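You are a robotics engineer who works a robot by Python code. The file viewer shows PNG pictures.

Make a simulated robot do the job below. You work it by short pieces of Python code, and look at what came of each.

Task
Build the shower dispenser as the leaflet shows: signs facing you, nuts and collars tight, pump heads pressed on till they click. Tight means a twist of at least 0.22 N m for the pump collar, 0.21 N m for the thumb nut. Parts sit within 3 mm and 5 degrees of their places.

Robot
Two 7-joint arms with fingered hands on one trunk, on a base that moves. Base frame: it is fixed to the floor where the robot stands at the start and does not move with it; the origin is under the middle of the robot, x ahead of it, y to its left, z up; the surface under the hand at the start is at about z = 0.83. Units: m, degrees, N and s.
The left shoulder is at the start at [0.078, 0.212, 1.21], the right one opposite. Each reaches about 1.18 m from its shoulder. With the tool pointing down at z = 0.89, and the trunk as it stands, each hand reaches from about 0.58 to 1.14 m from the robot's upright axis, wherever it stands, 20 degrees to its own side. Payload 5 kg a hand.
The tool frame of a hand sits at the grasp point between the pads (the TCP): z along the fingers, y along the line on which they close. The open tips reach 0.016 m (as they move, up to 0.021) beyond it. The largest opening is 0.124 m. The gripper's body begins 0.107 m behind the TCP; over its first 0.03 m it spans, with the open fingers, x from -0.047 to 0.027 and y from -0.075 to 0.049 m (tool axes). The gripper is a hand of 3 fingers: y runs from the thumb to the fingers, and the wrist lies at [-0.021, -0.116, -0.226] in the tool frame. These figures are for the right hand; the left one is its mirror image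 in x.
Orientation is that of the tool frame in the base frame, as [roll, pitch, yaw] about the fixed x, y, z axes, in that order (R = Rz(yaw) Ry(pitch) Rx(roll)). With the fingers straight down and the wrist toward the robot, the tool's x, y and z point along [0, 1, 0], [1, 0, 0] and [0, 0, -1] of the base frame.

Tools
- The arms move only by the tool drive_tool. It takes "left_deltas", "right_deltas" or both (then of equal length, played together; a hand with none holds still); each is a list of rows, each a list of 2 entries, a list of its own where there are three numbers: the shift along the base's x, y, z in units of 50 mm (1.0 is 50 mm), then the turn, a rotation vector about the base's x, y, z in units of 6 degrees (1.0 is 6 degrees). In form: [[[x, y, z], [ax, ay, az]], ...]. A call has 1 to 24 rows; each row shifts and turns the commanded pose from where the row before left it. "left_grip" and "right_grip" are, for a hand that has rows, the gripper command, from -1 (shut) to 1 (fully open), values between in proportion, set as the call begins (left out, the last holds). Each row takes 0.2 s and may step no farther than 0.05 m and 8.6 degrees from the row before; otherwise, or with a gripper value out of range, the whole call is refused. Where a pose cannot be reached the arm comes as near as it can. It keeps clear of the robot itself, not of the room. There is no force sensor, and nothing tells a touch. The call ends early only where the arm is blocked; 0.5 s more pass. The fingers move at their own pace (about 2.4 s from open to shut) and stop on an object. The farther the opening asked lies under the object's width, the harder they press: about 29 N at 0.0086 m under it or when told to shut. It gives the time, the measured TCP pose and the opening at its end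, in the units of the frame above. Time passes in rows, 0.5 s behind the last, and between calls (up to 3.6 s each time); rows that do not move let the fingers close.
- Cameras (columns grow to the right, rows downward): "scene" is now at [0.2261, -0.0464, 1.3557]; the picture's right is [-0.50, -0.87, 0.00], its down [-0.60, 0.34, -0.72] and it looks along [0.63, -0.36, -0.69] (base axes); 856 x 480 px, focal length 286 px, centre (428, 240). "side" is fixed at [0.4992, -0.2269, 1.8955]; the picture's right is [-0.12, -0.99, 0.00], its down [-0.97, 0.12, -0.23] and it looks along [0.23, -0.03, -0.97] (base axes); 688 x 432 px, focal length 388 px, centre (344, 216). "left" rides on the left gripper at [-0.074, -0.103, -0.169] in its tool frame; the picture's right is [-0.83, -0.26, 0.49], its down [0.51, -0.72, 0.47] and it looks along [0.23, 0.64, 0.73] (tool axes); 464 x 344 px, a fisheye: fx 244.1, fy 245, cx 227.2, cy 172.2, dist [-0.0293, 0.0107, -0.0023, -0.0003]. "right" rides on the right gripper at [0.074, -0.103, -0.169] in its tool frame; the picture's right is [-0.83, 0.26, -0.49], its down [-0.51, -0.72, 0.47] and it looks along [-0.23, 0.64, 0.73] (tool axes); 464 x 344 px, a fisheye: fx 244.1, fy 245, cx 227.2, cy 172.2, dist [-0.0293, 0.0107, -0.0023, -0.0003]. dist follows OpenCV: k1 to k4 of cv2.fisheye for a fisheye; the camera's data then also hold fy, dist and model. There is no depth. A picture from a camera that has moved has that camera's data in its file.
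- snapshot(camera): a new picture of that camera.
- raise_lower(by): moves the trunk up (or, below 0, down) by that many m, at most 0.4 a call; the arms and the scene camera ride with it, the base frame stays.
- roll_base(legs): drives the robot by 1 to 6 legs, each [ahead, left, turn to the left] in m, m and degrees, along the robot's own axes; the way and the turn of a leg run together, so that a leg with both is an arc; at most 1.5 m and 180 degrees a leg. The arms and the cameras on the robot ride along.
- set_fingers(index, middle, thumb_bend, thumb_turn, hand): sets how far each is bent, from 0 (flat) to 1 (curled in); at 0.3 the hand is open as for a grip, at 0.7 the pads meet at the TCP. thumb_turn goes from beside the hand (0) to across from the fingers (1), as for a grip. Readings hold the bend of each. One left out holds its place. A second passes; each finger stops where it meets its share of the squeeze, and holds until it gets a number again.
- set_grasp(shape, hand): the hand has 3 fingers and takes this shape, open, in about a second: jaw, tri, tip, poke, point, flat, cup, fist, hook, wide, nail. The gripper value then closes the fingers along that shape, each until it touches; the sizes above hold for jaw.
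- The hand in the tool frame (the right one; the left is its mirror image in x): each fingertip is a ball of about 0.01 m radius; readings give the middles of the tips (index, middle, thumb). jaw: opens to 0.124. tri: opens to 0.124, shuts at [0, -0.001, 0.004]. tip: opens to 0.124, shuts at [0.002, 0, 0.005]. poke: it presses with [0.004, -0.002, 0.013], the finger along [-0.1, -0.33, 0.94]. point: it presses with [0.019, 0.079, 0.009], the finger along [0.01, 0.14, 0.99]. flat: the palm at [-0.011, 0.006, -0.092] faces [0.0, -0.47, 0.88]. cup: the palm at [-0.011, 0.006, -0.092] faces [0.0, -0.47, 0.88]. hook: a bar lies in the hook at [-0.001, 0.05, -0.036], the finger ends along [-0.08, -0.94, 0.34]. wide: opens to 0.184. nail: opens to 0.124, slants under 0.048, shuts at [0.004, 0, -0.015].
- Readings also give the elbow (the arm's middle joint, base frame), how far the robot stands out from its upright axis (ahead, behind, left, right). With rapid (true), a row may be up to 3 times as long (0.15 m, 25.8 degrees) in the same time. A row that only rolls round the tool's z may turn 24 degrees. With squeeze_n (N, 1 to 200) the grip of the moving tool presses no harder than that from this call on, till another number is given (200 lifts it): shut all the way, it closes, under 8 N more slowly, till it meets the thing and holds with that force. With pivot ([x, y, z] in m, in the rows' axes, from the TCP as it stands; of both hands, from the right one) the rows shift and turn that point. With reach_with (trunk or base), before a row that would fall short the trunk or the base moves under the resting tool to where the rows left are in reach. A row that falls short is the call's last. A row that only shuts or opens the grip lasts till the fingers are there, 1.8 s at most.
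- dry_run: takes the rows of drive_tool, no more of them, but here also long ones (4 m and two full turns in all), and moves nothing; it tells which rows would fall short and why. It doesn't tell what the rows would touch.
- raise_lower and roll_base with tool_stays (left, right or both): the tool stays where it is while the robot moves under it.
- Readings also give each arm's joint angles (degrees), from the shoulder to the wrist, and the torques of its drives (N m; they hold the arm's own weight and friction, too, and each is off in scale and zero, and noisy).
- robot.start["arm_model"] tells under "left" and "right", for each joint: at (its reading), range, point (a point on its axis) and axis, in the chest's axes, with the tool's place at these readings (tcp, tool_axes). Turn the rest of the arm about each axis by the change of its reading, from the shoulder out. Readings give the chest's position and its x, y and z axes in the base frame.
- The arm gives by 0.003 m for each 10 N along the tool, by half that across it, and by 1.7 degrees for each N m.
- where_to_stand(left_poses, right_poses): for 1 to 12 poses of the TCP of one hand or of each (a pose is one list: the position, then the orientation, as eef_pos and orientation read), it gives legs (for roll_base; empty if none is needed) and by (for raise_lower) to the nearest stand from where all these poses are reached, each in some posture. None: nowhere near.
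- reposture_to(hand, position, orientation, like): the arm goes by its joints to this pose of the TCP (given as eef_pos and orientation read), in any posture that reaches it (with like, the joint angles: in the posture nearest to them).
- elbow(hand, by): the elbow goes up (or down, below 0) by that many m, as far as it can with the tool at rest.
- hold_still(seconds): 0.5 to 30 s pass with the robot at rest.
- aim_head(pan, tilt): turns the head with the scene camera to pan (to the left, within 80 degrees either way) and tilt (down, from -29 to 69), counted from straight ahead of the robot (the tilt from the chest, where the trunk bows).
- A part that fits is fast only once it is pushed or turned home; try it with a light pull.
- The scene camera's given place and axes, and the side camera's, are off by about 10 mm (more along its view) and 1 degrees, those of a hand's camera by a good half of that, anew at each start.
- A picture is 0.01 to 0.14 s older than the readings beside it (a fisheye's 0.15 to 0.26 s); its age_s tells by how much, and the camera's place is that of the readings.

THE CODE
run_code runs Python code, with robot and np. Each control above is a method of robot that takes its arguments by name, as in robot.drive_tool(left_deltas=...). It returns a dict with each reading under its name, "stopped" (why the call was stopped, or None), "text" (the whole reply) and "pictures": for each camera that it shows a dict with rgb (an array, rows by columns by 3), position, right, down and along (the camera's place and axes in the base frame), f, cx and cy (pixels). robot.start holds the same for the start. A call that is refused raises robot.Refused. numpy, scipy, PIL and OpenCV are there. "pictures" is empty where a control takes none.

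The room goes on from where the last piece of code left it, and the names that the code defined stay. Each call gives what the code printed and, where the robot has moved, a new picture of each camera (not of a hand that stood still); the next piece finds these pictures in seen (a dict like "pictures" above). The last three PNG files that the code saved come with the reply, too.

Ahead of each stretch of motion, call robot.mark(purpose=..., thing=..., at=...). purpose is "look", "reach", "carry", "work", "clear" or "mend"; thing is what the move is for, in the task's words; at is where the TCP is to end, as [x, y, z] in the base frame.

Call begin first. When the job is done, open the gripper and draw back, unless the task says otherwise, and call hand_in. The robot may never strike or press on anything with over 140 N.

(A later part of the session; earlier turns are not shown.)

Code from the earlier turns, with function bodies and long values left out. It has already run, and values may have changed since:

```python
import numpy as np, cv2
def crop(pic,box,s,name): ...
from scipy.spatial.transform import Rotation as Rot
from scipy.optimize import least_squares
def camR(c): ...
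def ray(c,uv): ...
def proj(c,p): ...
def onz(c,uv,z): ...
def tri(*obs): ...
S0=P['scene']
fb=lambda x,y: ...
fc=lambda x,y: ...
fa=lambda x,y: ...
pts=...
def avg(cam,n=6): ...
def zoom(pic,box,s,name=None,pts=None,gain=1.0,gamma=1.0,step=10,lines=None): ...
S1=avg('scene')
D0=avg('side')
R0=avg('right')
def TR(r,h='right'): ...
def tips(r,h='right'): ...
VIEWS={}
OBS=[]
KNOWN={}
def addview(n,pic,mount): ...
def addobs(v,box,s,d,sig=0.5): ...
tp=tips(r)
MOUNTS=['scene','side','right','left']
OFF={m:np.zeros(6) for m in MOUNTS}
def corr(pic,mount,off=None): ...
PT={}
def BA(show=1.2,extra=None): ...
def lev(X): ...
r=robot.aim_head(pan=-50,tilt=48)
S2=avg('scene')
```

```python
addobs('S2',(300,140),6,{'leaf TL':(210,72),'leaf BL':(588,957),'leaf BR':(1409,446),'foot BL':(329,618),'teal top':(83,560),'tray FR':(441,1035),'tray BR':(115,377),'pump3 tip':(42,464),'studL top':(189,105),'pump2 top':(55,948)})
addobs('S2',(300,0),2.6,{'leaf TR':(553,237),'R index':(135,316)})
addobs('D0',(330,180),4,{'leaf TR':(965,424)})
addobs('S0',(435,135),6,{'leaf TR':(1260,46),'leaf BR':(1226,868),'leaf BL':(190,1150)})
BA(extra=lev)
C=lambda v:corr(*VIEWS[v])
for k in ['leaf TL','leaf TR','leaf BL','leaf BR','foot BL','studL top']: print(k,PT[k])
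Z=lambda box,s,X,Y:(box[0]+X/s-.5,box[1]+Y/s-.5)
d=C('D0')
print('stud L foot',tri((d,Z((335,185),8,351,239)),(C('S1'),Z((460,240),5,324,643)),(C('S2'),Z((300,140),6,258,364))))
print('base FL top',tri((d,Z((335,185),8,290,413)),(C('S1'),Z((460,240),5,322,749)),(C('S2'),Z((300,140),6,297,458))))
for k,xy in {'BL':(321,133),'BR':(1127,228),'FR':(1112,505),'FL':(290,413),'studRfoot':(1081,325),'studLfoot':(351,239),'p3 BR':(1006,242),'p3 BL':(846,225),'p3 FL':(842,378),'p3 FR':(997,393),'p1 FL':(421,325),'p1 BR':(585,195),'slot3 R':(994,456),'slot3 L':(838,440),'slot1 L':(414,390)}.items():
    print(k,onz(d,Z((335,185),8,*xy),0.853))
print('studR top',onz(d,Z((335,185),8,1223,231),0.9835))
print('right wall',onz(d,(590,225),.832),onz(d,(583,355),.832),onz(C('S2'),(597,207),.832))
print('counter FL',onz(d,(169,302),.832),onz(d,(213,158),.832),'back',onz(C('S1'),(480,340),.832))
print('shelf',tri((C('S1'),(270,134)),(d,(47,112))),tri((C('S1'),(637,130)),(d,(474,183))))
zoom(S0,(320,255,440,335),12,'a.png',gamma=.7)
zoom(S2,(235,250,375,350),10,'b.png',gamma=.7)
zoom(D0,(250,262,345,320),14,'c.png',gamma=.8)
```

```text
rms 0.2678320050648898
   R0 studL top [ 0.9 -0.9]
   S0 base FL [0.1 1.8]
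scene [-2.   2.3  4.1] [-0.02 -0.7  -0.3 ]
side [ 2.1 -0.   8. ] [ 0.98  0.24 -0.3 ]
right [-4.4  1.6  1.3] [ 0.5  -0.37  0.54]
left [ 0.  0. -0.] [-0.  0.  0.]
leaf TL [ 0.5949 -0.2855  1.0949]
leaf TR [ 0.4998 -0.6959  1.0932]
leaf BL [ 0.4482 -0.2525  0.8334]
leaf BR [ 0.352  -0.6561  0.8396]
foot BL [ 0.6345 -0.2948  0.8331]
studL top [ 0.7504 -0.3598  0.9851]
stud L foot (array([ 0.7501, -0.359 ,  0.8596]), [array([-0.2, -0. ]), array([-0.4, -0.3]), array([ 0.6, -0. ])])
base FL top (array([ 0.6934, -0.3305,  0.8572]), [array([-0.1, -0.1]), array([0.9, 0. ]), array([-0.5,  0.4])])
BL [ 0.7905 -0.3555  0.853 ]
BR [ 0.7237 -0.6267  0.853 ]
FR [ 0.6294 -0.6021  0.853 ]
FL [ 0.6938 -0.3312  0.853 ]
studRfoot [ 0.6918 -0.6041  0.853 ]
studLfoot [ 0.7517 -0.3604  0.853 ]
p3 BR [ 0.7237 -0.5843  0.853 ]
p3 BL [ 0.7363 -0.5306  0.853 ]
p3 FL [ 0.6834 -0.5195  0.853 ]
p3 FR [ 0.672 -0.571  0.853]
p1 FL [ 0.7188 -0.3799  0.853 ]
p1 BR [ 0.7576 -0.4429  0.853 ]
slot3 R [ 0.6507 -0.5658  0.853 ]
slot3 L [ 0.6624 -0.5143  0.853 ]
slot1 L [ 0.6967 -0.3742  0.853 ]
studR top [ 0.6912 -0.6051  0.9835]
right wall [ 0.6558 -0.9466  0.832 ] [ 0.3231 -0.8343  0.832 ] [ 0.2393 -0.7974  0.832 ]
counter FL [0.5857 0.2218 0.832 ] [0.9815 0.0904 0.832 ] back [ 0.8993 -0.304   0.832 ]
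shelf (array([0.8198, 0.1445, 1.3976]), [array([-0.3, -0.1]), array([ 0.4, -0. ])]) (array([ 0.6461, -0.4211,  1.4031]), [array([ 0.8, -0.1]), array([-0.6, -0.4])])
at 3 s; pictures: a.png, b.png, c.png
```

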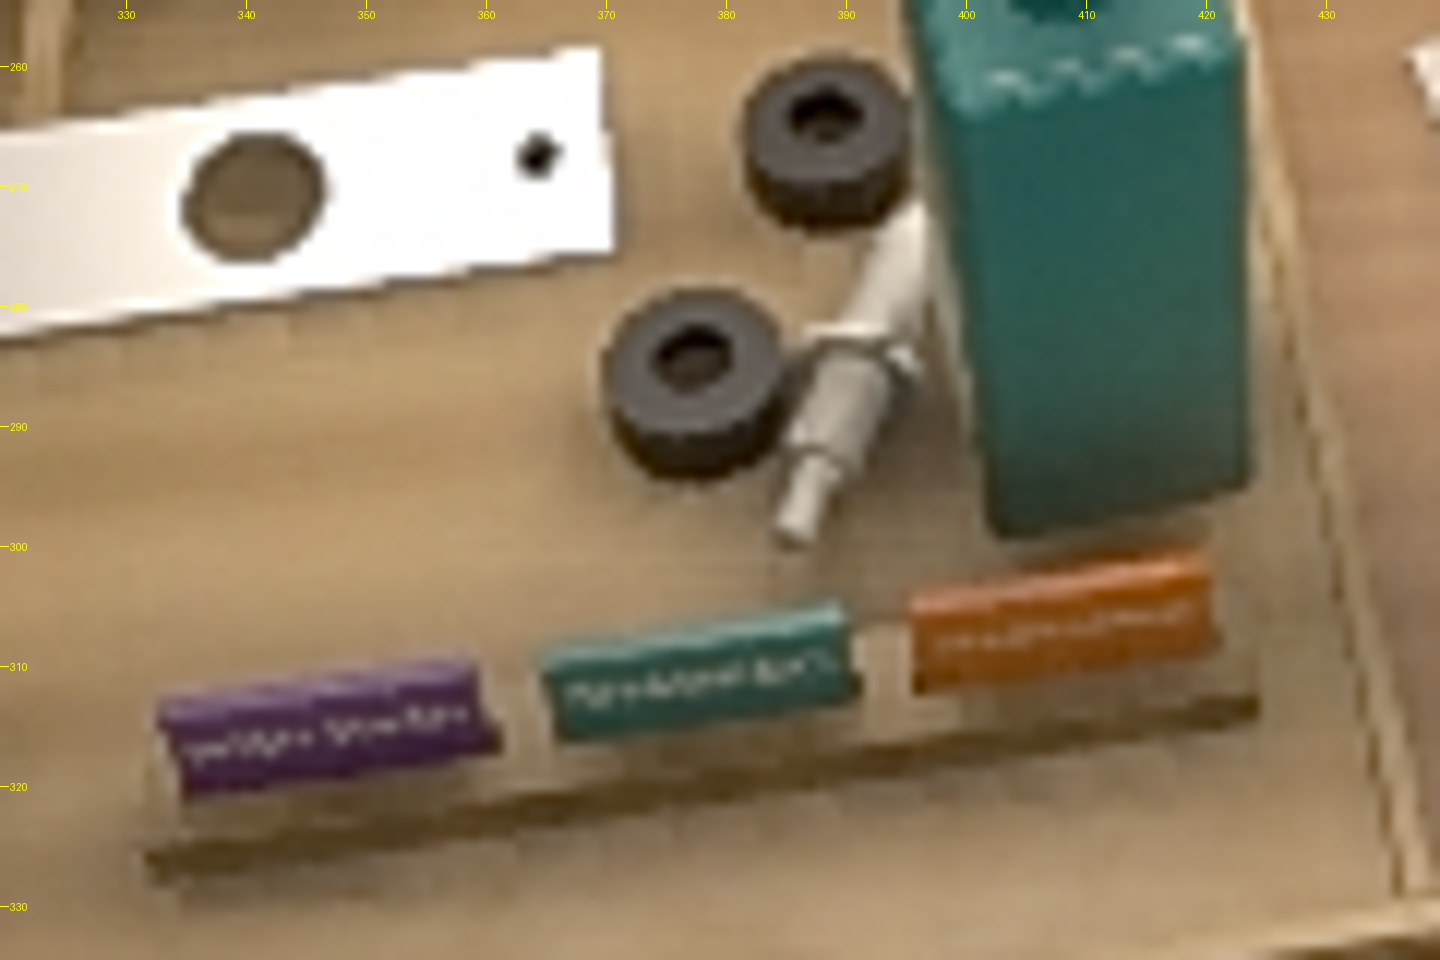

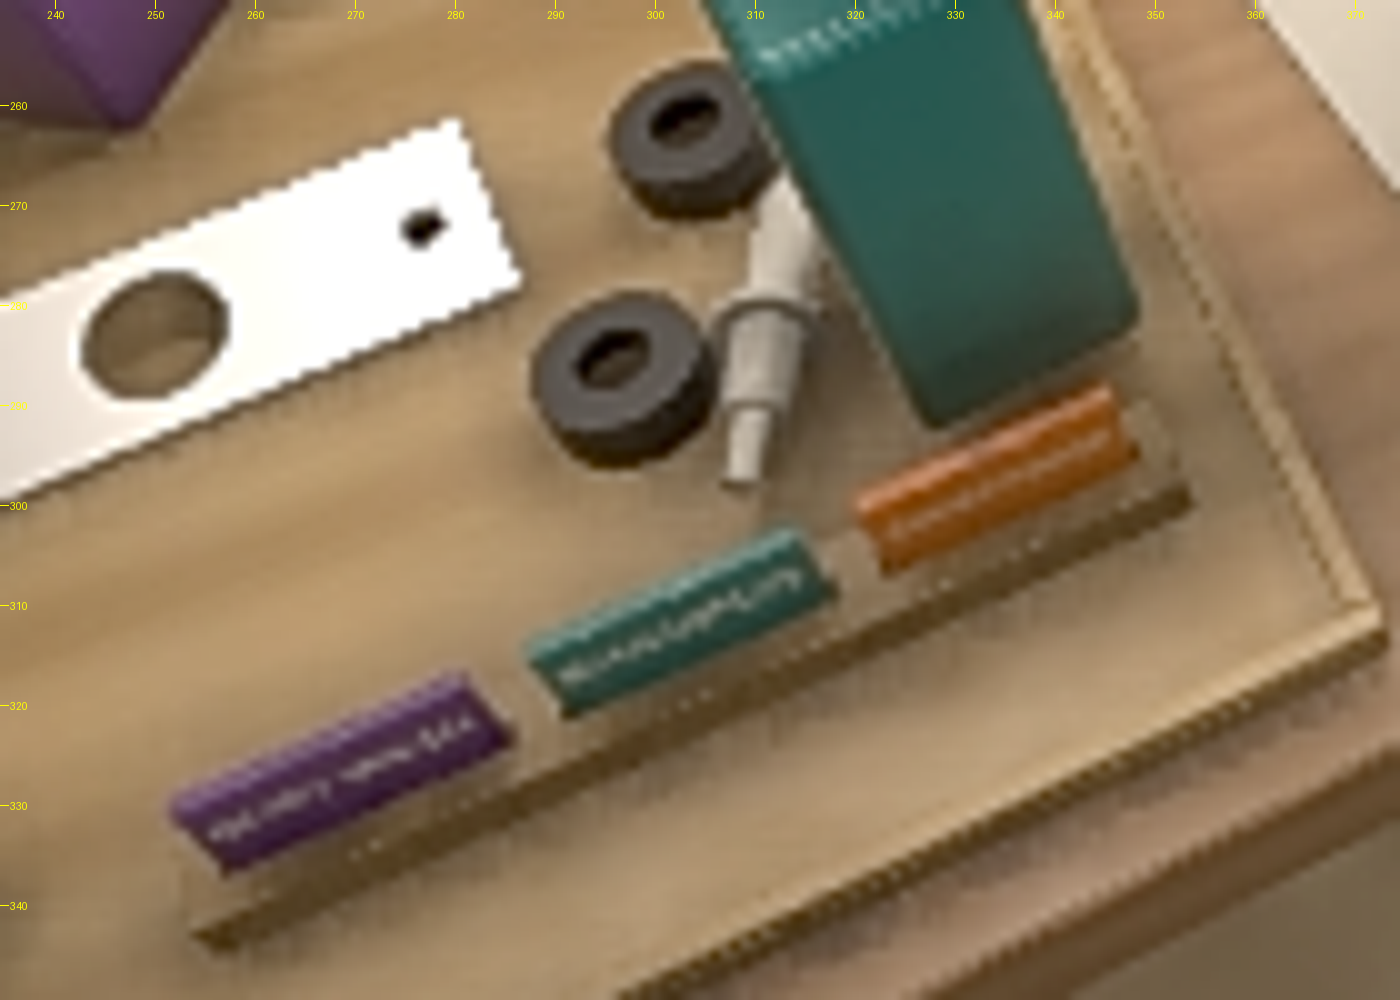

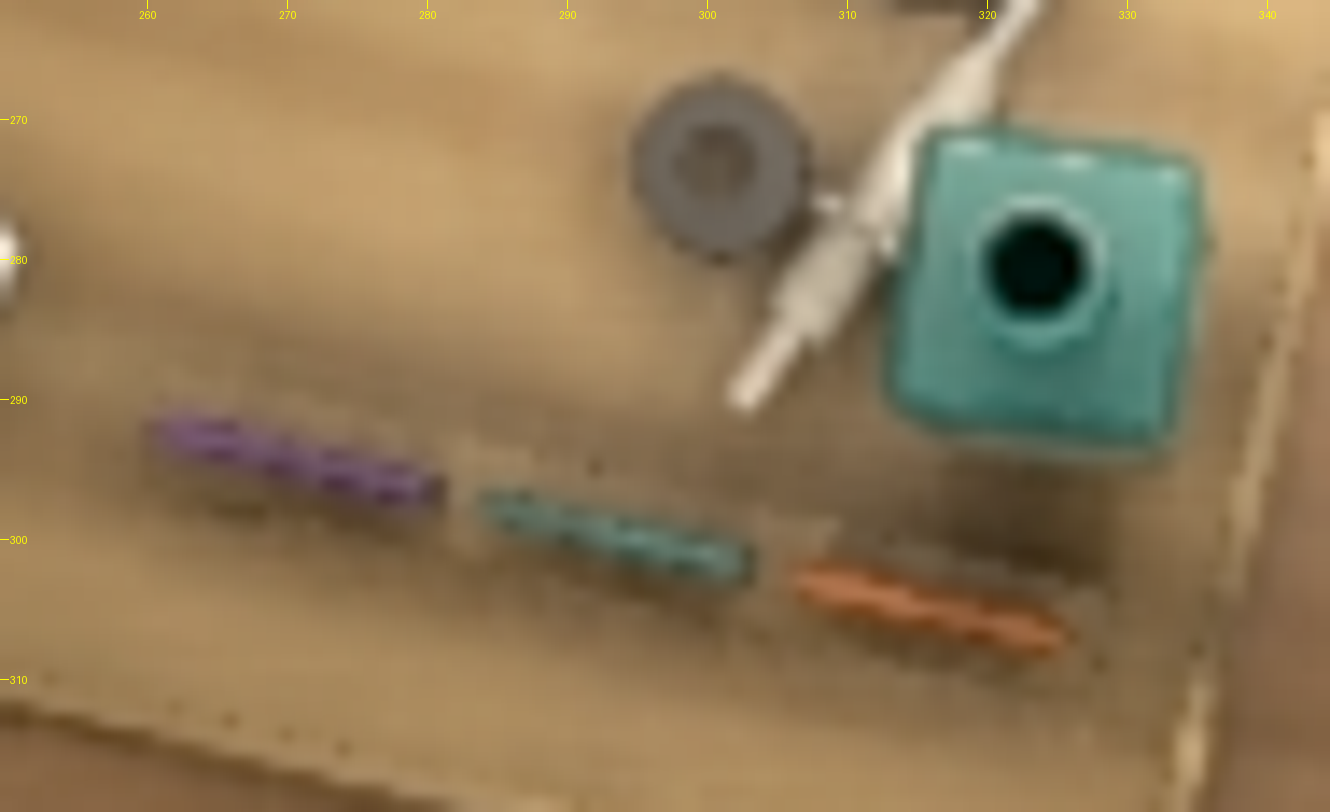

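```python
import time
AM=robot.start['arm_model']
def fk(q,st,h='right'):
    m=AM[h]; Rc=np.array(st['chest axes']).T; pc=np.array(st['chest position'])
    R=np.eye(3);t=np.zeros(3);P=[];A=[]
    for i in range(7):
        p=np.array(m['point'][i]);a=np.array(m['axis'][i]);a=a/np.linalg.norm(a)
        P.append(R@p+t);A.append(R@a)
        Ri=Rot.from_rotvec(a*np.radians(q[i]-m['at'][i])).as_matrix()
        t=t+R@(p-Ri@p);R=R@Ri
    tcp=R@np.array(m['tcp'])+t; Rt=R@np.array(m['tool_axes']).T
    return pc+Rc@tcp,Rc@Rt,pc+np.array(P)@Rc.T,np.array(A)@Rc.T
p,R,Pj,Aj=fk(r['right_joint angles'],r); print(p,R,Pj,sep='\n')
# signs
for nm,(a0,a2,ad) in {'purple L':((157,712),(170,805),(150,428)),'purple R':((478,663),(466,676),(430,490)),'teal L':((540,658),(524,655),(482,506)),'teal R':((843,607),(797,532),(745,562)),'orange L':((908,602),(853,505),(795,578)),'orange R':((1207,555),(1107,387),(1067,636))}.items():
    print(nm,*tri((C('S0'),Z((320,255),12,*a0)),(C('S2'),Z((235,250),10,*a2)),(d,Z((250,262),14,*ad))))
for xy in [(922,125),(1203,158),(1173,455),(882,422)]: print('teal shoulder',onz(d,Z((250,262),14,*xy),.958))
# hand outline in the tool's y-z plane
pt,Rt=TR(r)
def ontool(c,uv,x=0):
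    o,dd=ray(c,uv); o=Rt.T@(o-pt);dd=Rt.T@dd; return o+dd*(x-o[0])/dd[0]
im=zoom(S1,(540,140,856,390),4.5,None,gamma=.6,lines=[proj(C('S1'),pt+np.array([[0,y,.02],[0,y,-.3]])@Rt.T) for y in np.arange(-.2,.101,.05)]+[proj(C('S1'),pt+np.array([[0,-.2,z],[0,.1,z]])@Rt.T) for z in np.arange(-.3,.01,.05)],pts=proj(C('S1'),Pj[4:]));im.save('a.png')
t0=time.time();print(robot.dry_run(right_deltas=[[[0,2,0],[0,0,0]],[[0,0,0],[0,0,15]],[[0,0,0],[0,0,12]]]),time.time()-t0)
```

```text
[ 0.5824 -0.3777  1.1006]
[[ 0.0001  1.      0.0022]
 [ 1.     -0.0001 -0.0012]
 [-0.0011  0.0022 -1.    ]]
[[ 0.0782 -0.1278  1.21  ]
 [ 0.0782 -0.2116  1.21  ]
 [ 0.0987 -0.3508  1.1813]
 [ 0.1794 -0.6736  1.1292]
 [ 0.2885 -0.6026  1.195 ]
 [ 0.4661 -0.3989  1.3259]
 [ 0.4993 -0.3989  1.282 ]]
purple L [ 0.579  -0.029   0.8726] [array([-0.2, -0.1]), array([-0.6,  0.4]), array([0.5, 0. ])]
purple R [ 0.5622 -0.077   0.8722] [array([0. , 0.1]), array([ 0.3, -0.2]), array([-0.2, -0. ])]
teal L [ 0.5583 -0.086   0.872 ] [array([0.1, 0.1]), array([ 0.3, -0.2]), array([-0.3, -0. ])]
teal R [ 0.5427 -0.1327  0.8718] [array([0.2, 0.3]), array([ 0.1, -0.4]), array([-0.3, -0.1])]
orange L [ 0.5384 -0.1421  0.8727] [array([0. , 0.1]), array([ 0. , -0.1]), array([-0.1, -0. ])]
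orange R [ 0.5226 -0.1895  0.8725] [array([ 0.3, -0. ]), array([ 0.2, -0. ]), array([-0.3, -0.1])]
teal shoulder [ 0.6076 -0.1783  0.958 ]
teal shoulder [ 0.5963 -0.2252  0.958 ]
teal shoulder [ 0.5476 -0.2145  0.958 ]
teal shoulder [ 0.5589 -0.1666  0.958 ]
{'stopped': None, 'text': 'right hand would fall short: row 2, 3 (row 2: joint 7 at its end (1 is at the shoulder); short by 0.001 m and 47.0 degrees; another posture of the arm reaches the last pose; with reach_with the robot looks for a place from which the rows are in reach)\nright fingertips at the last pose, as now bent (base frame): [[0.511, -0.265, 1.097], [0.518, -0.24, 1.096], [0.65, -0.3, 1.098]]', 'right hand would fall short': 'row 2, 3 (row 2: joint 7 at its end (1 is at the shoulder); short by 0.001 m and 47.0 degrees; another posture of the arm reaches the last pose; with reach_with the robot looks for a place from which the rows are in reach)', 'right fingertips at the last pose, as now bent (base frame)': [[0.511, -0.265, 1.097], [0.518, -0.24, 1.096], [0.65, -0.3, 1.098]], 'pictures': {}} 0.4807734489440918
at 3 s; pictures: scene, side, a.png
```

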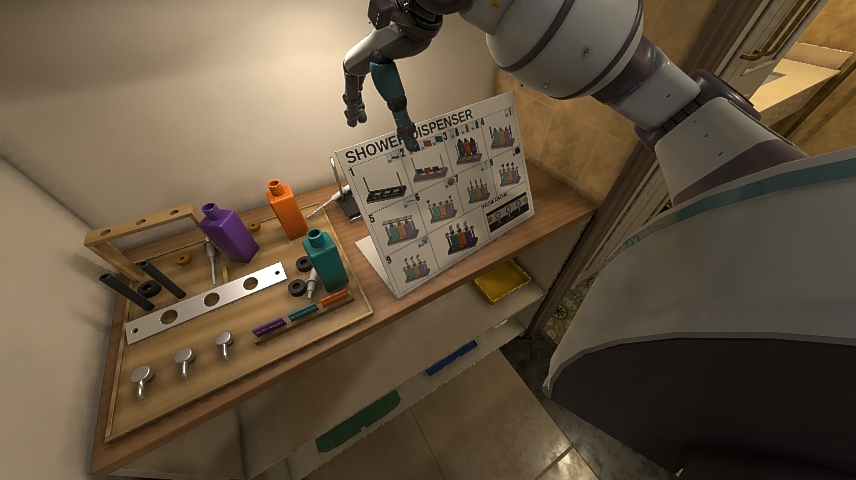

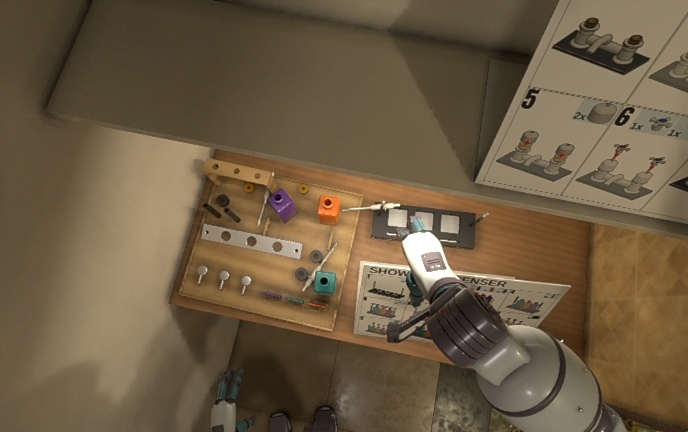

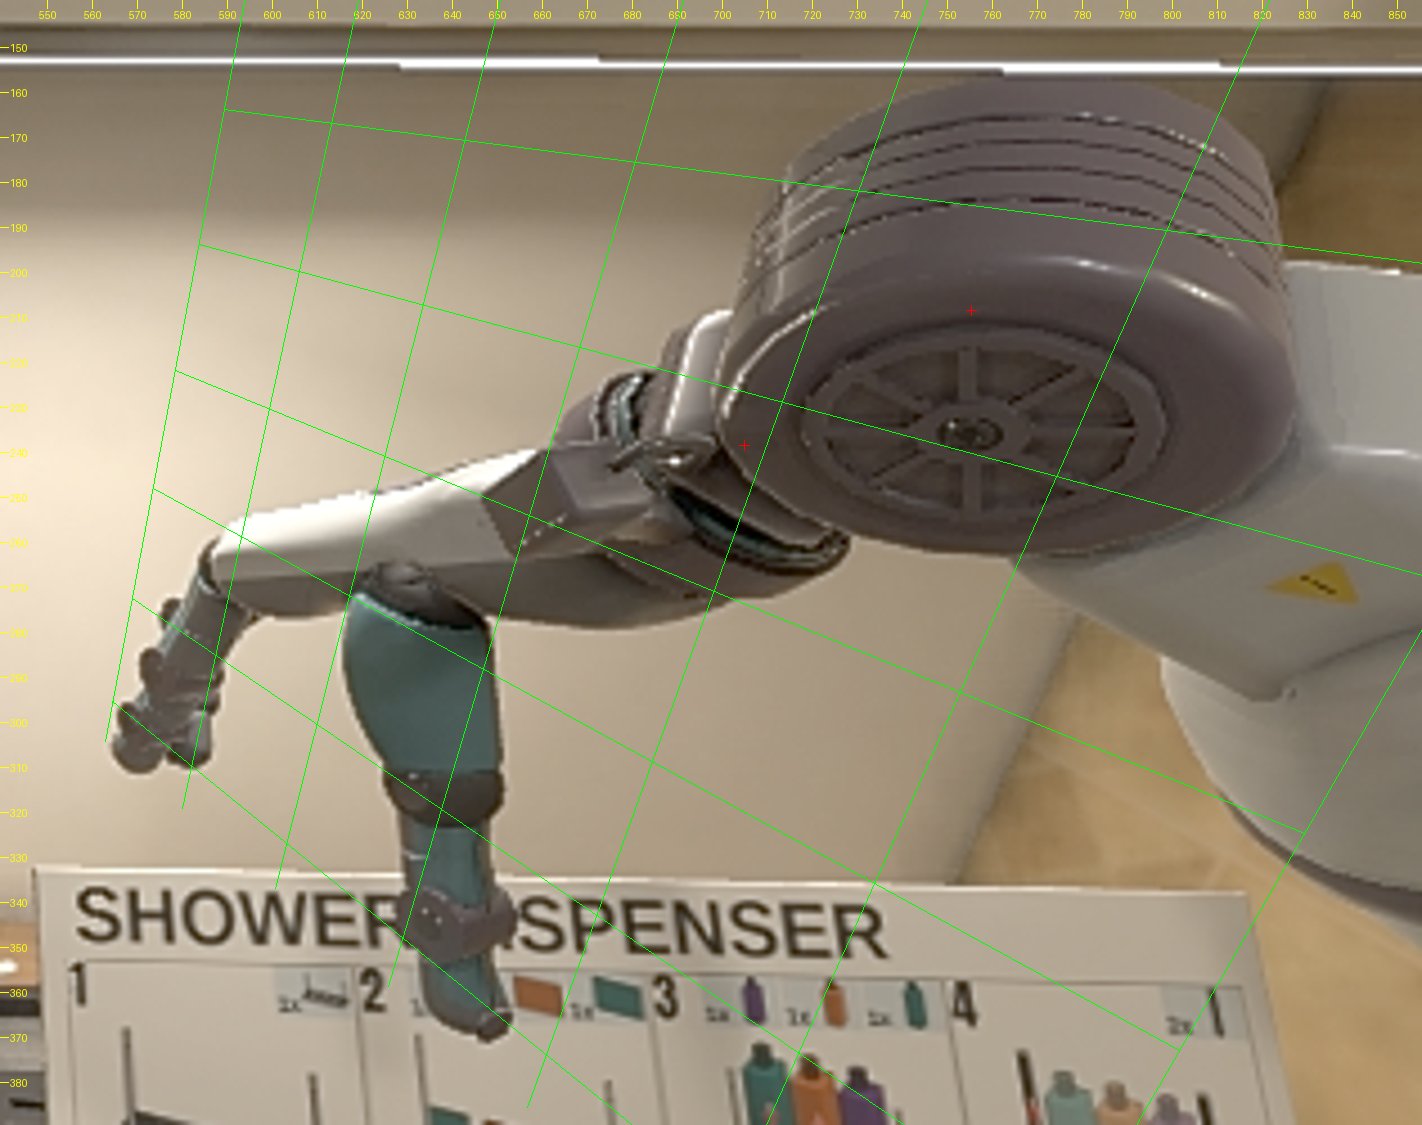

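```python
HAND=[((-.018,-.083,-.182),.036),((-.015,-.055,-.15),.036),((-.01,-.03,-.128),.033),((-.008,0,-.107),.03),((-.004,.022,-.092),.026),
      ((.074,-.112,-.18),.02),((.04,-.098,-.185),.012),((0,-.035,-.09),.022),((0,-.045,-.06),.018)]
def spheres(q,st,h='right',gap=0.03):
    p,R,P,A=fk(q,st,h); S=[]
    f=(P[4]-P[5]);f/=np.linalg.norm(f)
    for s in (-.012,.012): S.append((P[5]+A[5]*s,.049))
    for s,rr in ((.06,.045),(.125,.063),(.16,.071),(.20,.066),(.26,.045),(.32,.045)): S.append((P[5]+f*s,rr))
    S.append((P[3],.06))
    for s in (.25,.5,.75): S.append((P[3]+(P[1]-P[3])*s,.07))
    m=np.array([1 if h=='right' else -1,1,1])
    for c,rr in HAND: S.append((p+R@(np.array(c)*m),rr))
    return np.array([s[0] for s in S]),np.array([s[1] for s in S])
def circ(c,p,rr):
    v=p-c['position'];v/=np.linalg.norm(v);e1=np.cross(v,[0.3,0.2,1]);e1/=np.linalg.norm(e1);e2=np.cross(v,e1)
    t=np.linspace(0,2*np.pi,40)[:,None];return proj(c,p+rr*(np.cos(t)*e1+np.sin(t)*e2))
cs,rs=spheres(r['right_joint angles'],r)
zoom(D0,(360,200,688,432),3.5,'a.png',gamma=.7,step=20,lines=[circ(d,c,x) for c,x in zip(cs,rs)])
zoom(S0,(440,0,856,260),3,'b.png',gamma=.6,step=20,lines=[circ(C('S0'),c,x) for c,x in zip(cs,rs)])
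```

```text
at 3 s; pictures: a.png, b.png
```

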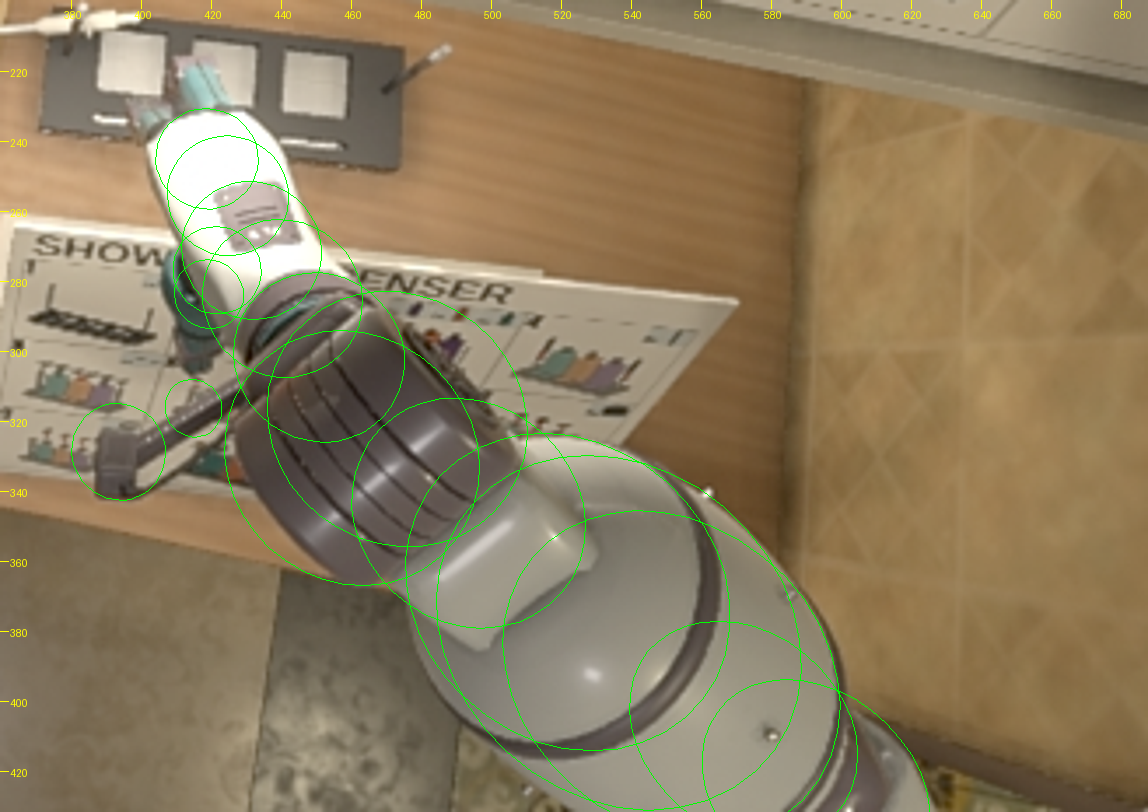

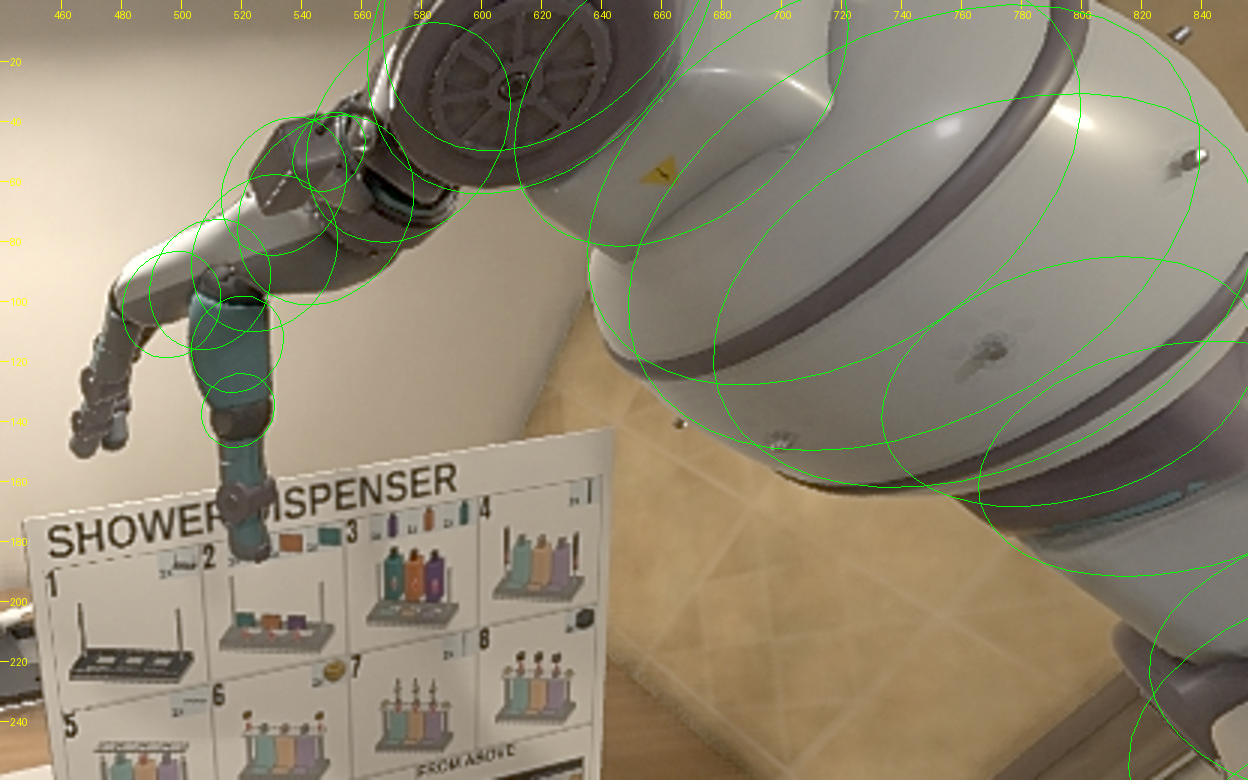

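```python
UP=np.array([0,0,1.])
def unit(v): v=np.asarray(v,float); return v/np.linalg.norm(v)
def dirv(deg): return np.array([np.cos(np.radians(deg)),np.sin(np.radians(deg)),0])
BANG=-13.5; BC=np.array([0.7208,-0.4824,0]); CANG=-18.3
def W(a,l,z): return BC+a*dirv(BANG)+l*dirv(BANG+90)+z*UP
def toW(p): p=np.asarray(p)-BC; return np.stack([p@dirv(BANG),p@dirv(BANG+90),p[...,2]],-1)
def ori(yaw,tilt=0,roll=0):
    # yaw: heading of tool y; tilt>0 leans the hand back (fingers point ahead); roll about tool y
    y=dirv(yaw); z=-UP; R=np.array([np.cross(y,z),y,z]).T
    return R@Rot.from_euler('y',roll,degrees=True).as_matrix()@Rot.from_euler('x',-tilt,degrees=True).as_matrix()
def drect(X,o,e1,e2):
    l1,l2=np.linalg.norm(e1),np.linalg.norm(e2);u1=e1/l1;u2=e2-u1*(e2@u1);u2/=np.linalg.norm(u2)
    v=X-o;return np.linalg.norm(v-np.clip(v@u1,0,l1)[:,None]*u1-np.clip(v@u2,0,l2)[:,None]*u2,axis=1)
ca,cl=dirv(CANG),dirv(CANG+90)
A_SH=np.array([0.6461,-0.4211,0])@dirv(-17.1); L_LEFT=np.array([.5857,.2218,0])@cl; L_RIGHT=np.array([.2393,-.7974,0])@cl; A_BACK=np.array([.8993,-.304,0])@ca; A_FRONT=np.array([.5857,.2218,0])@ca
print(A_SH,L_LEFT,L_RIGHT,A_BACK,A_FRONT)
def clear(cs,rs):
    a=cs@ca;l=cs@cl;o={}
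    o['leaf']=(drect(cs,PT['leaf TL'],PT['leaf TR']-PT['leaf TL'],PT['leaf BL']-PT['leaf TL'])-rs).min()
    o['shelf']=(np.hypot(np.maximum(A_SH-cs@dirv(-17.1),0),np.maximum(1.368-cs[:,2],0))-rs).min()
    o['left']=(L_LEFT-l-rs).min(); o['back']=(A_BACK-a-rs).min()
    o['right']=(np.hypot(np.maximum(l-L_RIGHT,0),np.maximum(.44-a,0))-rs).min()
    o['top']=(np.hypot(np.maximum(A_FRONT-a,0),np.maximum(cs[:,2]-.833,0))-rs).min()
    return o
def swivel(P):
    s,e,w=P[1],P[3],P[5];n=unit(w-s);v=e-s;v-=n*(v@n);dn=unit(-UP+n*n[2]);out=np.cross(n,dn)
    return np.degrees(np.arctan2(-(v@out),v@dn))
def ik(p,R,sw,q0,st,h='right'):
    lim=np.array(AM[h]['range'])
    def f(q):
        pp,RR,P,A=fk(q,st,h); s=swivel(P)*(1 if h=='right' else -1)
        return np.r_[(pp-p)*1000,Rot.from_matrix(RR@R.T).as_rotvec()*300,((s-sw+180)%360-180)*.05]
    s=least_squares(f,np.clip(q0,lim[:,0]+.1,lim[:,1]-.1),bounds=(lim[:,0],lim[:,1]),max_nfev=40)
    return s.x,np.linalg.norm(s.fun[:6]),s.fun[6]/.05
print(swivel(Pj),clear(cs,rs))
ST=dict(r); HI=dict(r); HI['chest position']=np.array(r['chest position'])+[0,0,.15]
def scan(nm,p,R,st,sws=(60,90,120,150),h='right'):
    for sw in sws:
        best=None
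        for q0 in ([70,60,-20,90,70,-70,30],[70,60,-20,90,-110,70,-130],[70,60,-20,90,-110,70,130],[110,40,-60,70,0,-70,0]):
            q,e,es=ik(p,R,sw,np.array(q0,float),st,h)
            if e<1 and abs(es)<3:
                c=clear(*spheres(q,st,h)); 
                if best is None or np.abs(q-best).max()>5: print(nm,sw,q.round(0),{k:round(v,3) for k,v in c.items() if v<.08}); best=q
for st,n in((ST,'low'),(HI,'hi')):
    scan(n+' slot2 0',W(-.048,0,.872),ori(BANG,0),st,(90,140))
    scan(n+' slot2 -15',W(-.048,0,.872),ori(BANG,-15),st,(90,140))
    scan(n+' slot2 180',W(-.048,0,.872),ori(BANG+180),st,(90,140))
    scan(n+' holder 180',np.array([.53,-.166,.862]),ori(CANG+180),st,(90,140))
```

```text
0.7413582478165243 0.3944879524010833 -0.6819334811586542 0.9492720386574552 0.48643497552129267
67.52952162181505 {'leaf': np.float64(0.056840832050321866), 'shelf': np.float64(0.12483081584179855), 'left': np.float64(0.515075946702351), 'back': np.float64(0.22982934854679052), 'right': np.float64(0.05459816706689853), 'top': np.float64(0.254136629725057)}
low slot2 0 90 [ 72.  80. -53. 115.  49. -61.  56.] {'leaf': np.float64(-0.046), 'right': np.float64(0.053)}
low slot2 0 90 [  74.   80.  -54.  115. -131.   61. -124.] {'leaf': np.float64(-0.046), 'right': np.float64(0.053)}
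low slot2 0 90 [ 75.  80. -56. 115.  49. -61.  57.] {'leaf': np.float64(-0.046), 'right': np.float64(0.052)}
low slot2 -15 90 [ 94.  76. -71. 107.  67. -70.  47.] {'leaf': np.float64(-0.019), 'right': np.float64(0.059)}
low slot2 -15 90 [  94.   76.  -71.  107. -113.   70. -133.] {'leaf': np.float64(-0.02), 'right': np.float64(0.059)}
low slot2 -15 90 [ 94.  76. -71. 107.  67. -70.  47.] {'leaf': np.float64(-0.02), 'right': np.float64(0.059)}
low slot2 180 90 [ 107.   56.  -85.   76.  106. -114. -144.] {'leaf': np.float64(-0.008), 'back': np.float64(-0.008)}
low slot2 180 90 [107.  56. -85.  76. -74. 114.  36.] {'leaf': np.float64(-0.008), 'back': np.float64(-0.008)}
low slot2 180 90 [ 107.   56.  -85.   76.  106. -114. -144.] {'leaf': np.float64(-0.008), 'back': np.float64(-0.008)}
low holder 180 90 [ 108.   50.  -91.  111.  116.  -91. -102.] {'leaf': np.float64(-0.055), 'top': np.float64(0.071)}
low holder 180 90 [108.  50. -91. 111. -64.  91.  78.] {'leaf': np.float64(-0.055), 'top': np.float64(0.071)}
low holder 180 90 [ 108.   50.  -91.  111.  116.  -91. -102.] {'leaf': np.float64(-0.055), 'top': np.float64(0.071)}
hi slot2 0 90 [ 55.  72. -47. 108.  36. -53.  59.] {'leaf': np.float64(-0.046), 'right': np.float64(0.071)}
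hi slot2 0 90 [  56.   72.  -48.  108. -144.   53. -121.] {'leaf': np.float64(-0.046), 'right': np.float64(0.07)}
hi slot2 0 90 [ 56.  72. -48. 108.  36. -53.  59.] {'leaf': np.float64(-0.046), 'right': np.float64(0.07)}
hi slot2 -15 90 [  72.   70.  -61.  100. -124.   61. -133.] {'leaf': np.float64(-0.003), 'right': np.float64(0.077)}
hi slot2 -15 90 [ 72.  70. -61. 100.  56. -61.  47.] {'leaf': np.float64(-0.003), 'right': np.float64(0.077)}
hi slot2 180 90 [  93.   51.  -80.   67.   97. -107. -150.] {'leaf': np.float64(0.022), 'back': np.float64(-0.007)}
hi slot2 180 90 [ 93.  51. -80.  67. -83. 107.  30.] {'leaf': np.float64(0.022), 'back': np.float64(-0.007)}
hi slot2 180 90 [  93.   51.  -80.   67.   97. -107. -150.] {'leaf': np.float64(0.022), 'back': np.float64(-0.007)}
hi holder 180 90 [  95.   46.  -92.  103.  105.  -85. -108.] {'leaf': np.float64(-0.037), 'top': np.float64(0.071)}
hi holder 180 90 [ 95.  46. -91. 103. -75.  86.  72.] {'leaf': np.float64(-0.038), 'top': np.float64(0.071)}
hi holder 180 90 [  95.   46.  -92.  103.  105.  -85. -108.] {'leaf': np.float64(-0.037), 'top': np.float64(0.071)}
at 3 s; pictures: none, as the robot has not moved
```

```python
def mk(st,dx=0,dy=0,dz=0,turn=0):
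    s=dict(st);Rz=Rot.from_euler('z',turn,degrees=True).as_matrix()
    s['chest position']=Rz@np.array(st['chest position'])+[dx,dy,dz]; s['chest axes']=np.array(st['chest axes'])@Rz.T; return s
def show(nm,p,R,st,sw,q0,h='right'):
    q,e,es=ik(p,R,sw,np.array(q0,float),st,h); c=clear(*spheres(q,st,h))
    print(nm,'sw',round(sw+es),q.round(0),'err %.0f'%e,{k:round(float(v),3) for k,v in c.items() if v<.08}); return q
qa=[72,70,-61,100,56,-61,47]
for nm,st in (('hi',mk(r,dz=.15)),('hi+.1',mk(r,.095,-.03,.15)),('hi+.1 L',mk(r,.11,.02,.15,-15))):
  for t in (-10,-20,-28):
    for sw in (70,95,120):
        show(f'{nm} slot3 t{t}',W(-.048,-.072,.872),ori(BANG,t),st,sw,qa)
st=mk(r,dz=.15)
for y in (-120,-90,-45,0,45,90,120,150):
    show(f'nutL yaw{y}',W(0,.125,.975),ori(BANG+y),st,75,np.array(qa)+[0,0,0,0,0,0,-y*.8])
    show(f'nutR yaw{y}',W(0,-.125,.975),ori(BANG+y),st,75,np.array(qa)+[0,0,0,0,0,0,-y*.8])
```

```text
hi slot3 t-10 sw 77 [ 40.  65. -20.  99.  50. -63.  34.] err 0 {'leaf': -0.019}
hi slot3 t-10 sw 95 [ 64.  76. -56.  99.  55. -52.  45.] err 0 {'leaf': -0.009, 'right': 0.06}
hi slot3 t-10 sw 105 [ 98.  78. -96.  99.  58. -45.  51.] err 0 {'leaf': -0.01, 'right': 0.053}
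hi slot3 t-20 sw 71 [ 47.  61. -22.  93.  55. -75.  28.] err 0 {'leaf': -0.024, 'back': 0.077}
hi slot3 t-20 sw 95 [ 78.  73. -67.  93.  67. -59.  37.] err 0 {'leaf': 0.005, 'back': 0.077, 'right': 0.065}
hi slot3 t-20 sw 111 [ 116.   73. -116.   93.   74.  -48.   42.] err 0 {'leaf': 0.027, 'back': 0.077, 'right': 0.073}
hi slot3 t-28 sw 77 [ 60.  63. -37.  87.  63. -78.  27.] err 0 {'leaf': -0.022, 'back': 0.067}
hi slot3 t-28 sw 95 [ 85.  70. -73.  87.  74. -66.  32.] err 0 {'leaf': 0.007, 'back': 0.067}
hi slot3 t-28 sw 110 [ 115.   70. -114.   87.   84.  -55.   34.] err 0 {'leaf': 0.031, 'back': 0.067}
hi+.1 slot3 t-10 sw 90 [ 17.  75.  -9. 114.  47. -57.  47.] err 0 {'leaf': -0.011, 'right': 0.026}
hi+.1 slot3 t-10 sw 98 [ 25.  81. -22. 114.  48. -52.  53.] err 0 {'leaf': -0.01, 'right': 0.013}
hi+.1 slot3 t-10 sw 112 [ 127.   85. -130.  114.   48.  -44.   64.] err 0 {'leaf': -0.012, 'right': 0.018}
hi+.1 slot3 t-20 sw 90 [ 34.  76. -24. 109.  59. -64.  42.] err 0 {'leaf': -0.005, 'back': 0.077, 'right': 0.025}
hi+.1 slot3 t-20 sw 95 [ 44.  79. -37. 109.  60. -61.  44.] err 0 {'leaf': 0.003, 'back': 0.077, 'right': 0.022}
hi+.1 slot3 t-20 sw 109 [ 111.   83. -111.  109.   64.  -51.   51.] err 0 {'leaf': 0.025, 'back': 0.077, 'right': 0.029}
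hi+.1 slot3 t-28 sw 86 [ 42.  72. -28. 104.  64. -73.  36.] err 0 {'leaf': -0.013, 'back': 0.067, 'right': 0.04}
hi+.1 slot3 t-28 sw 95 [ 60.  78. -51. 104.  68. -67.  40.] err 0 {'leaf': 0.006, 'back': 0.067, 'right': 0.035}
hi+.1 slot3 t-28 sw 108 [ 112.   80. -111.  104.   74.  -56.   44.] err 0 {'leaf': 0.033, 'back': 0.067, 'right': 0.043}
hi+.1 L slot3 t-10 sw 78 [ 56.  63. -41. 106.  49. -63.  34.] err 0 {'leaf': -0.019}
hi+.1 L slot3 t-10 sw 95 [ 85.  70. -78. 106.  53. -52.  45.] err 0 {'leaf': -0.009, 'right': 0.058}
hi+.1 L slot3 t-10 sw 108 [ 113.   69. -114.  106.   55.  -43.   53.] err 0 {'leaf': -0.011, 'right': 0.05}
hi+.1 L slot3 t-20 sw 74 [ 61.  59. -42. 100.  55. -74.  29.] err 0 {'leaf': -0.022, 'back': 0.077}
hi+.1 L slot3 t-20 sw 95 [ 92.  66. -83. 100.  65. -59.  38.] err 0 {'leaf': 0.004, 'back': 0.077, 'right': 0.06}
hi+.1 L slot3 t-20 sw 103 [ 106.   66. -102.  100.   68.  -54.   41.] err 0 {'leaf': 0.016, 'back': 0.077, 'right': 0.059}
hi+.1 L slot3 t-28 sw 70 [ 64.  55. -41.  95.  58. -83.  25.] err 0 {'leaf': -0.034, 'back': 0.067}
hi+.1 L slot3 t-28 sw 95 [ 95.  63. -86.  95.  72. -66.  33.] err 0 {'leaf': 0.007, 'back': 0.067, 'right': 0.072}
hi+.1 L slot3 t-28 sw 100 [102.  63. -96.  95.  75. -62.  34.] err 0 {'leaf': 0.015, 'back': 0.067, 'right': 0.073}
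nutL yaw-120 sw 94 [ 110.   42.  -94.   79.   79. -115.  171.] err 0 {'shelf': 0.061, 'back': -0.011}
nutR yaw-120 sw 87 [  96.   60.  -75.   79.   62. -115.  149.] err 0 {'leaf': 0.072, 'shelf': 0.076, 'back': -0.032}
nutL yaw-90 sw 87 [ 102.   46.  -84.   91.   58. -115.  145.] err 0 {'leaf': 0.068, 'back': 0.04}
nutR yaw-90 sw 89 [  94.   66.  -75.   91.   50. -104.  126.] err 0 {'leaf': 0.061, 'back': 0.019}
nutL yaw-45 sw 75 [  83.   52.  -62.  105.   33. -102.  100.] err 0 {'leaf': 0.026}
nutR yaw-45 sw 81 [ 60.  71. -37. 102.  36. -84.  84.] err 0 {'leaf': 0.051, 'back': 0.063, 'right': 0.07}
nutL yaw0 sw 75 [ 72.  60. -50. 109.  38. -72.  57.] err 0 {'leaf': 0.034, 'back': 0.076}
nutR yaw0 sw 83 [ 41.  75. -17. 100.  54. -55.  34.] err 0 {'leaf': 0.062, 'back': 0.055, 'right': 0.072}
nutL yaw45 sw 75 [ 71.  62. -45. 100.  72. -56.  -3.] err 0 {'leaf': 0.03}
nutR yaw45 sw 84 [ 53.  75. -28.  86.  98. -54. -36.] err 0 {'leaf': 0.05, 'back': 0.06, 'right': 0.063}
nutL yaw90 sw 75 [ 82.  57. -54.  84. 103. -71. -62.] err 0 {'leaf': 0.039, 'back': 0.037}
nutR yaw90 sw 75 [ 73.  65. -40.  67. 108. -85. -85.] err 0 {'leaf': 0.043, 'back': 0.021}
nutL yaw120 sw 75 [ 90.  51. -61.  72. 108. -89. -90.] err 0 {'leaf': 0.063, 'back': -0.014}
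nutR yaw120 sw 75 [  86.   59.  -52.   56.  106. -103. -112.] err 0 {'leaf': 0.057, 'back': -0.031}
nutL yaw150 sw 75 [  95.   44.  -65.   65.  104. -106. -115.] err 0 {'leaf': 0.068, 'back': -0.045}
nutR yaw150 sw 78 [  93.   55.  -61.   51.   98. -115. -139.] err 0 {'leaf': 0.079, 'back': -0.062}
at 3 s; pictures: none, as the robot has not moved
```

```python
def brief(r,h='right'):
    print('stopped:',r['stopped'],'| t',r['clock'],'| pos',r[h+'_eef_pos'],r[h+'_orientation'],'gap',r[h+'_finger_gap'],'bend',r[h+'_bend'])
    print('  q',r[h+'_joint angles'],'elbow',r[h+'_elbow'],'chest',r['chest position'],'pitch %.1f'%np.degrees(np.arcsin(r['chest axes'][2][0])))
    c=clear(*spheres(r[h+'_joint angles'],r,h)); print('  clear',{k:round(float(v),3) for k,v in c.items() if v<.1},'sw %.0f'%swivel(fk(r[h+'_joint angles'],r,h)[2]))
robot.mark(purpose="reach",thing="teal bottle (trunk up, so that the arm clears the leaflet)",at=[0.58,-0.38,1.25])
r=robot.raise_lower(by=0.15)
print(r['text'])
r=robot.aim_head(pan=-27,tilt=52)
brief(r)
```

```text
clock: 5.2
left_eef_pos: [0.3779, 0.0738, 0.9121]
left_orientation: [151.1, 17.0, 95.0]
left_finger_gap: 0.1235
left_shape: jaw
left_bend: [0.3, 0.3, 0.3, 0.97]
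left_fingertips: [[-0.0098, 0.0721, 0.0036], [0.0147, 0.0719, 0.0052], [-0.0001, -0.0718, 0.002]]
left_joint angles: [-34.0, -14.5, -9.6, 141.4, -3.4, -32.6, 3.5]
left_joint torques: [-5.46, -4.73, -6.02, 19.08, 0.46, 2.2, -0.22]
left_elbow: [-0.278, 0.0896, 1.0077]
right_eef_pos: [0.5828, -0.3783, 1.2493]
right_orientation: [180.0, -0.1, 90.1]
right_finger_gap: 0.1237
right_shape: jaw
right_bend: [0.3, 0.3, 0.3, 0.97]
right_fingertips: [[0.01, 0.0704, 0.0033], [-0.0163, 0.0719, 0.0046], [0.0, -0.0717, 0.0024]]
right_joint angles: [59.7, 72.0, -30.0, 123.1, -113.1, 86.9, -139.5]
right_joint torques: [24.32, 24.76, 11.15, -0.28, -0.34, -0.38, 0.39]
right_elbow: [0.1584, -0.6625, 1.2909]
trunk travel left (down, up): [-0.555, 0.008]
robot x, y, heading: [-0.0019, 0.0003, -0.1]
stands out: [0.678, 0.355, 0.292, 0.754]
chest position: [-0.0063, -0.0005, 1.3745]
chest axes: [[0.9872, 0.0002, -0.1593], [-0.0001, 1.0, 0.0003], [0.1593, -0.0003, 0.9872]]
head pan, tilt: [-50.1, 48.0]
the left hand was carried 0.07 m aside
stopped: None | t 6.4 | pos [0.5819, -0.379, 1.2506] [179.8, -0.1, 90.1] gap 0.1237 bend [0.3, 0.3, 0.3, 0.97]
  q [59.8, 72.0, -29.9, 123.2, -113.1, 86.9, -139.4] elbow [0.1599, -0.6595, 1.2886] chest [-0.0068, -0.0001, 1.3746] pitch 9.1
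  clear {'shelf': 0.031, 'right': 0.072} sw 68
at 6 s; pictures: scene, right, left, side
```

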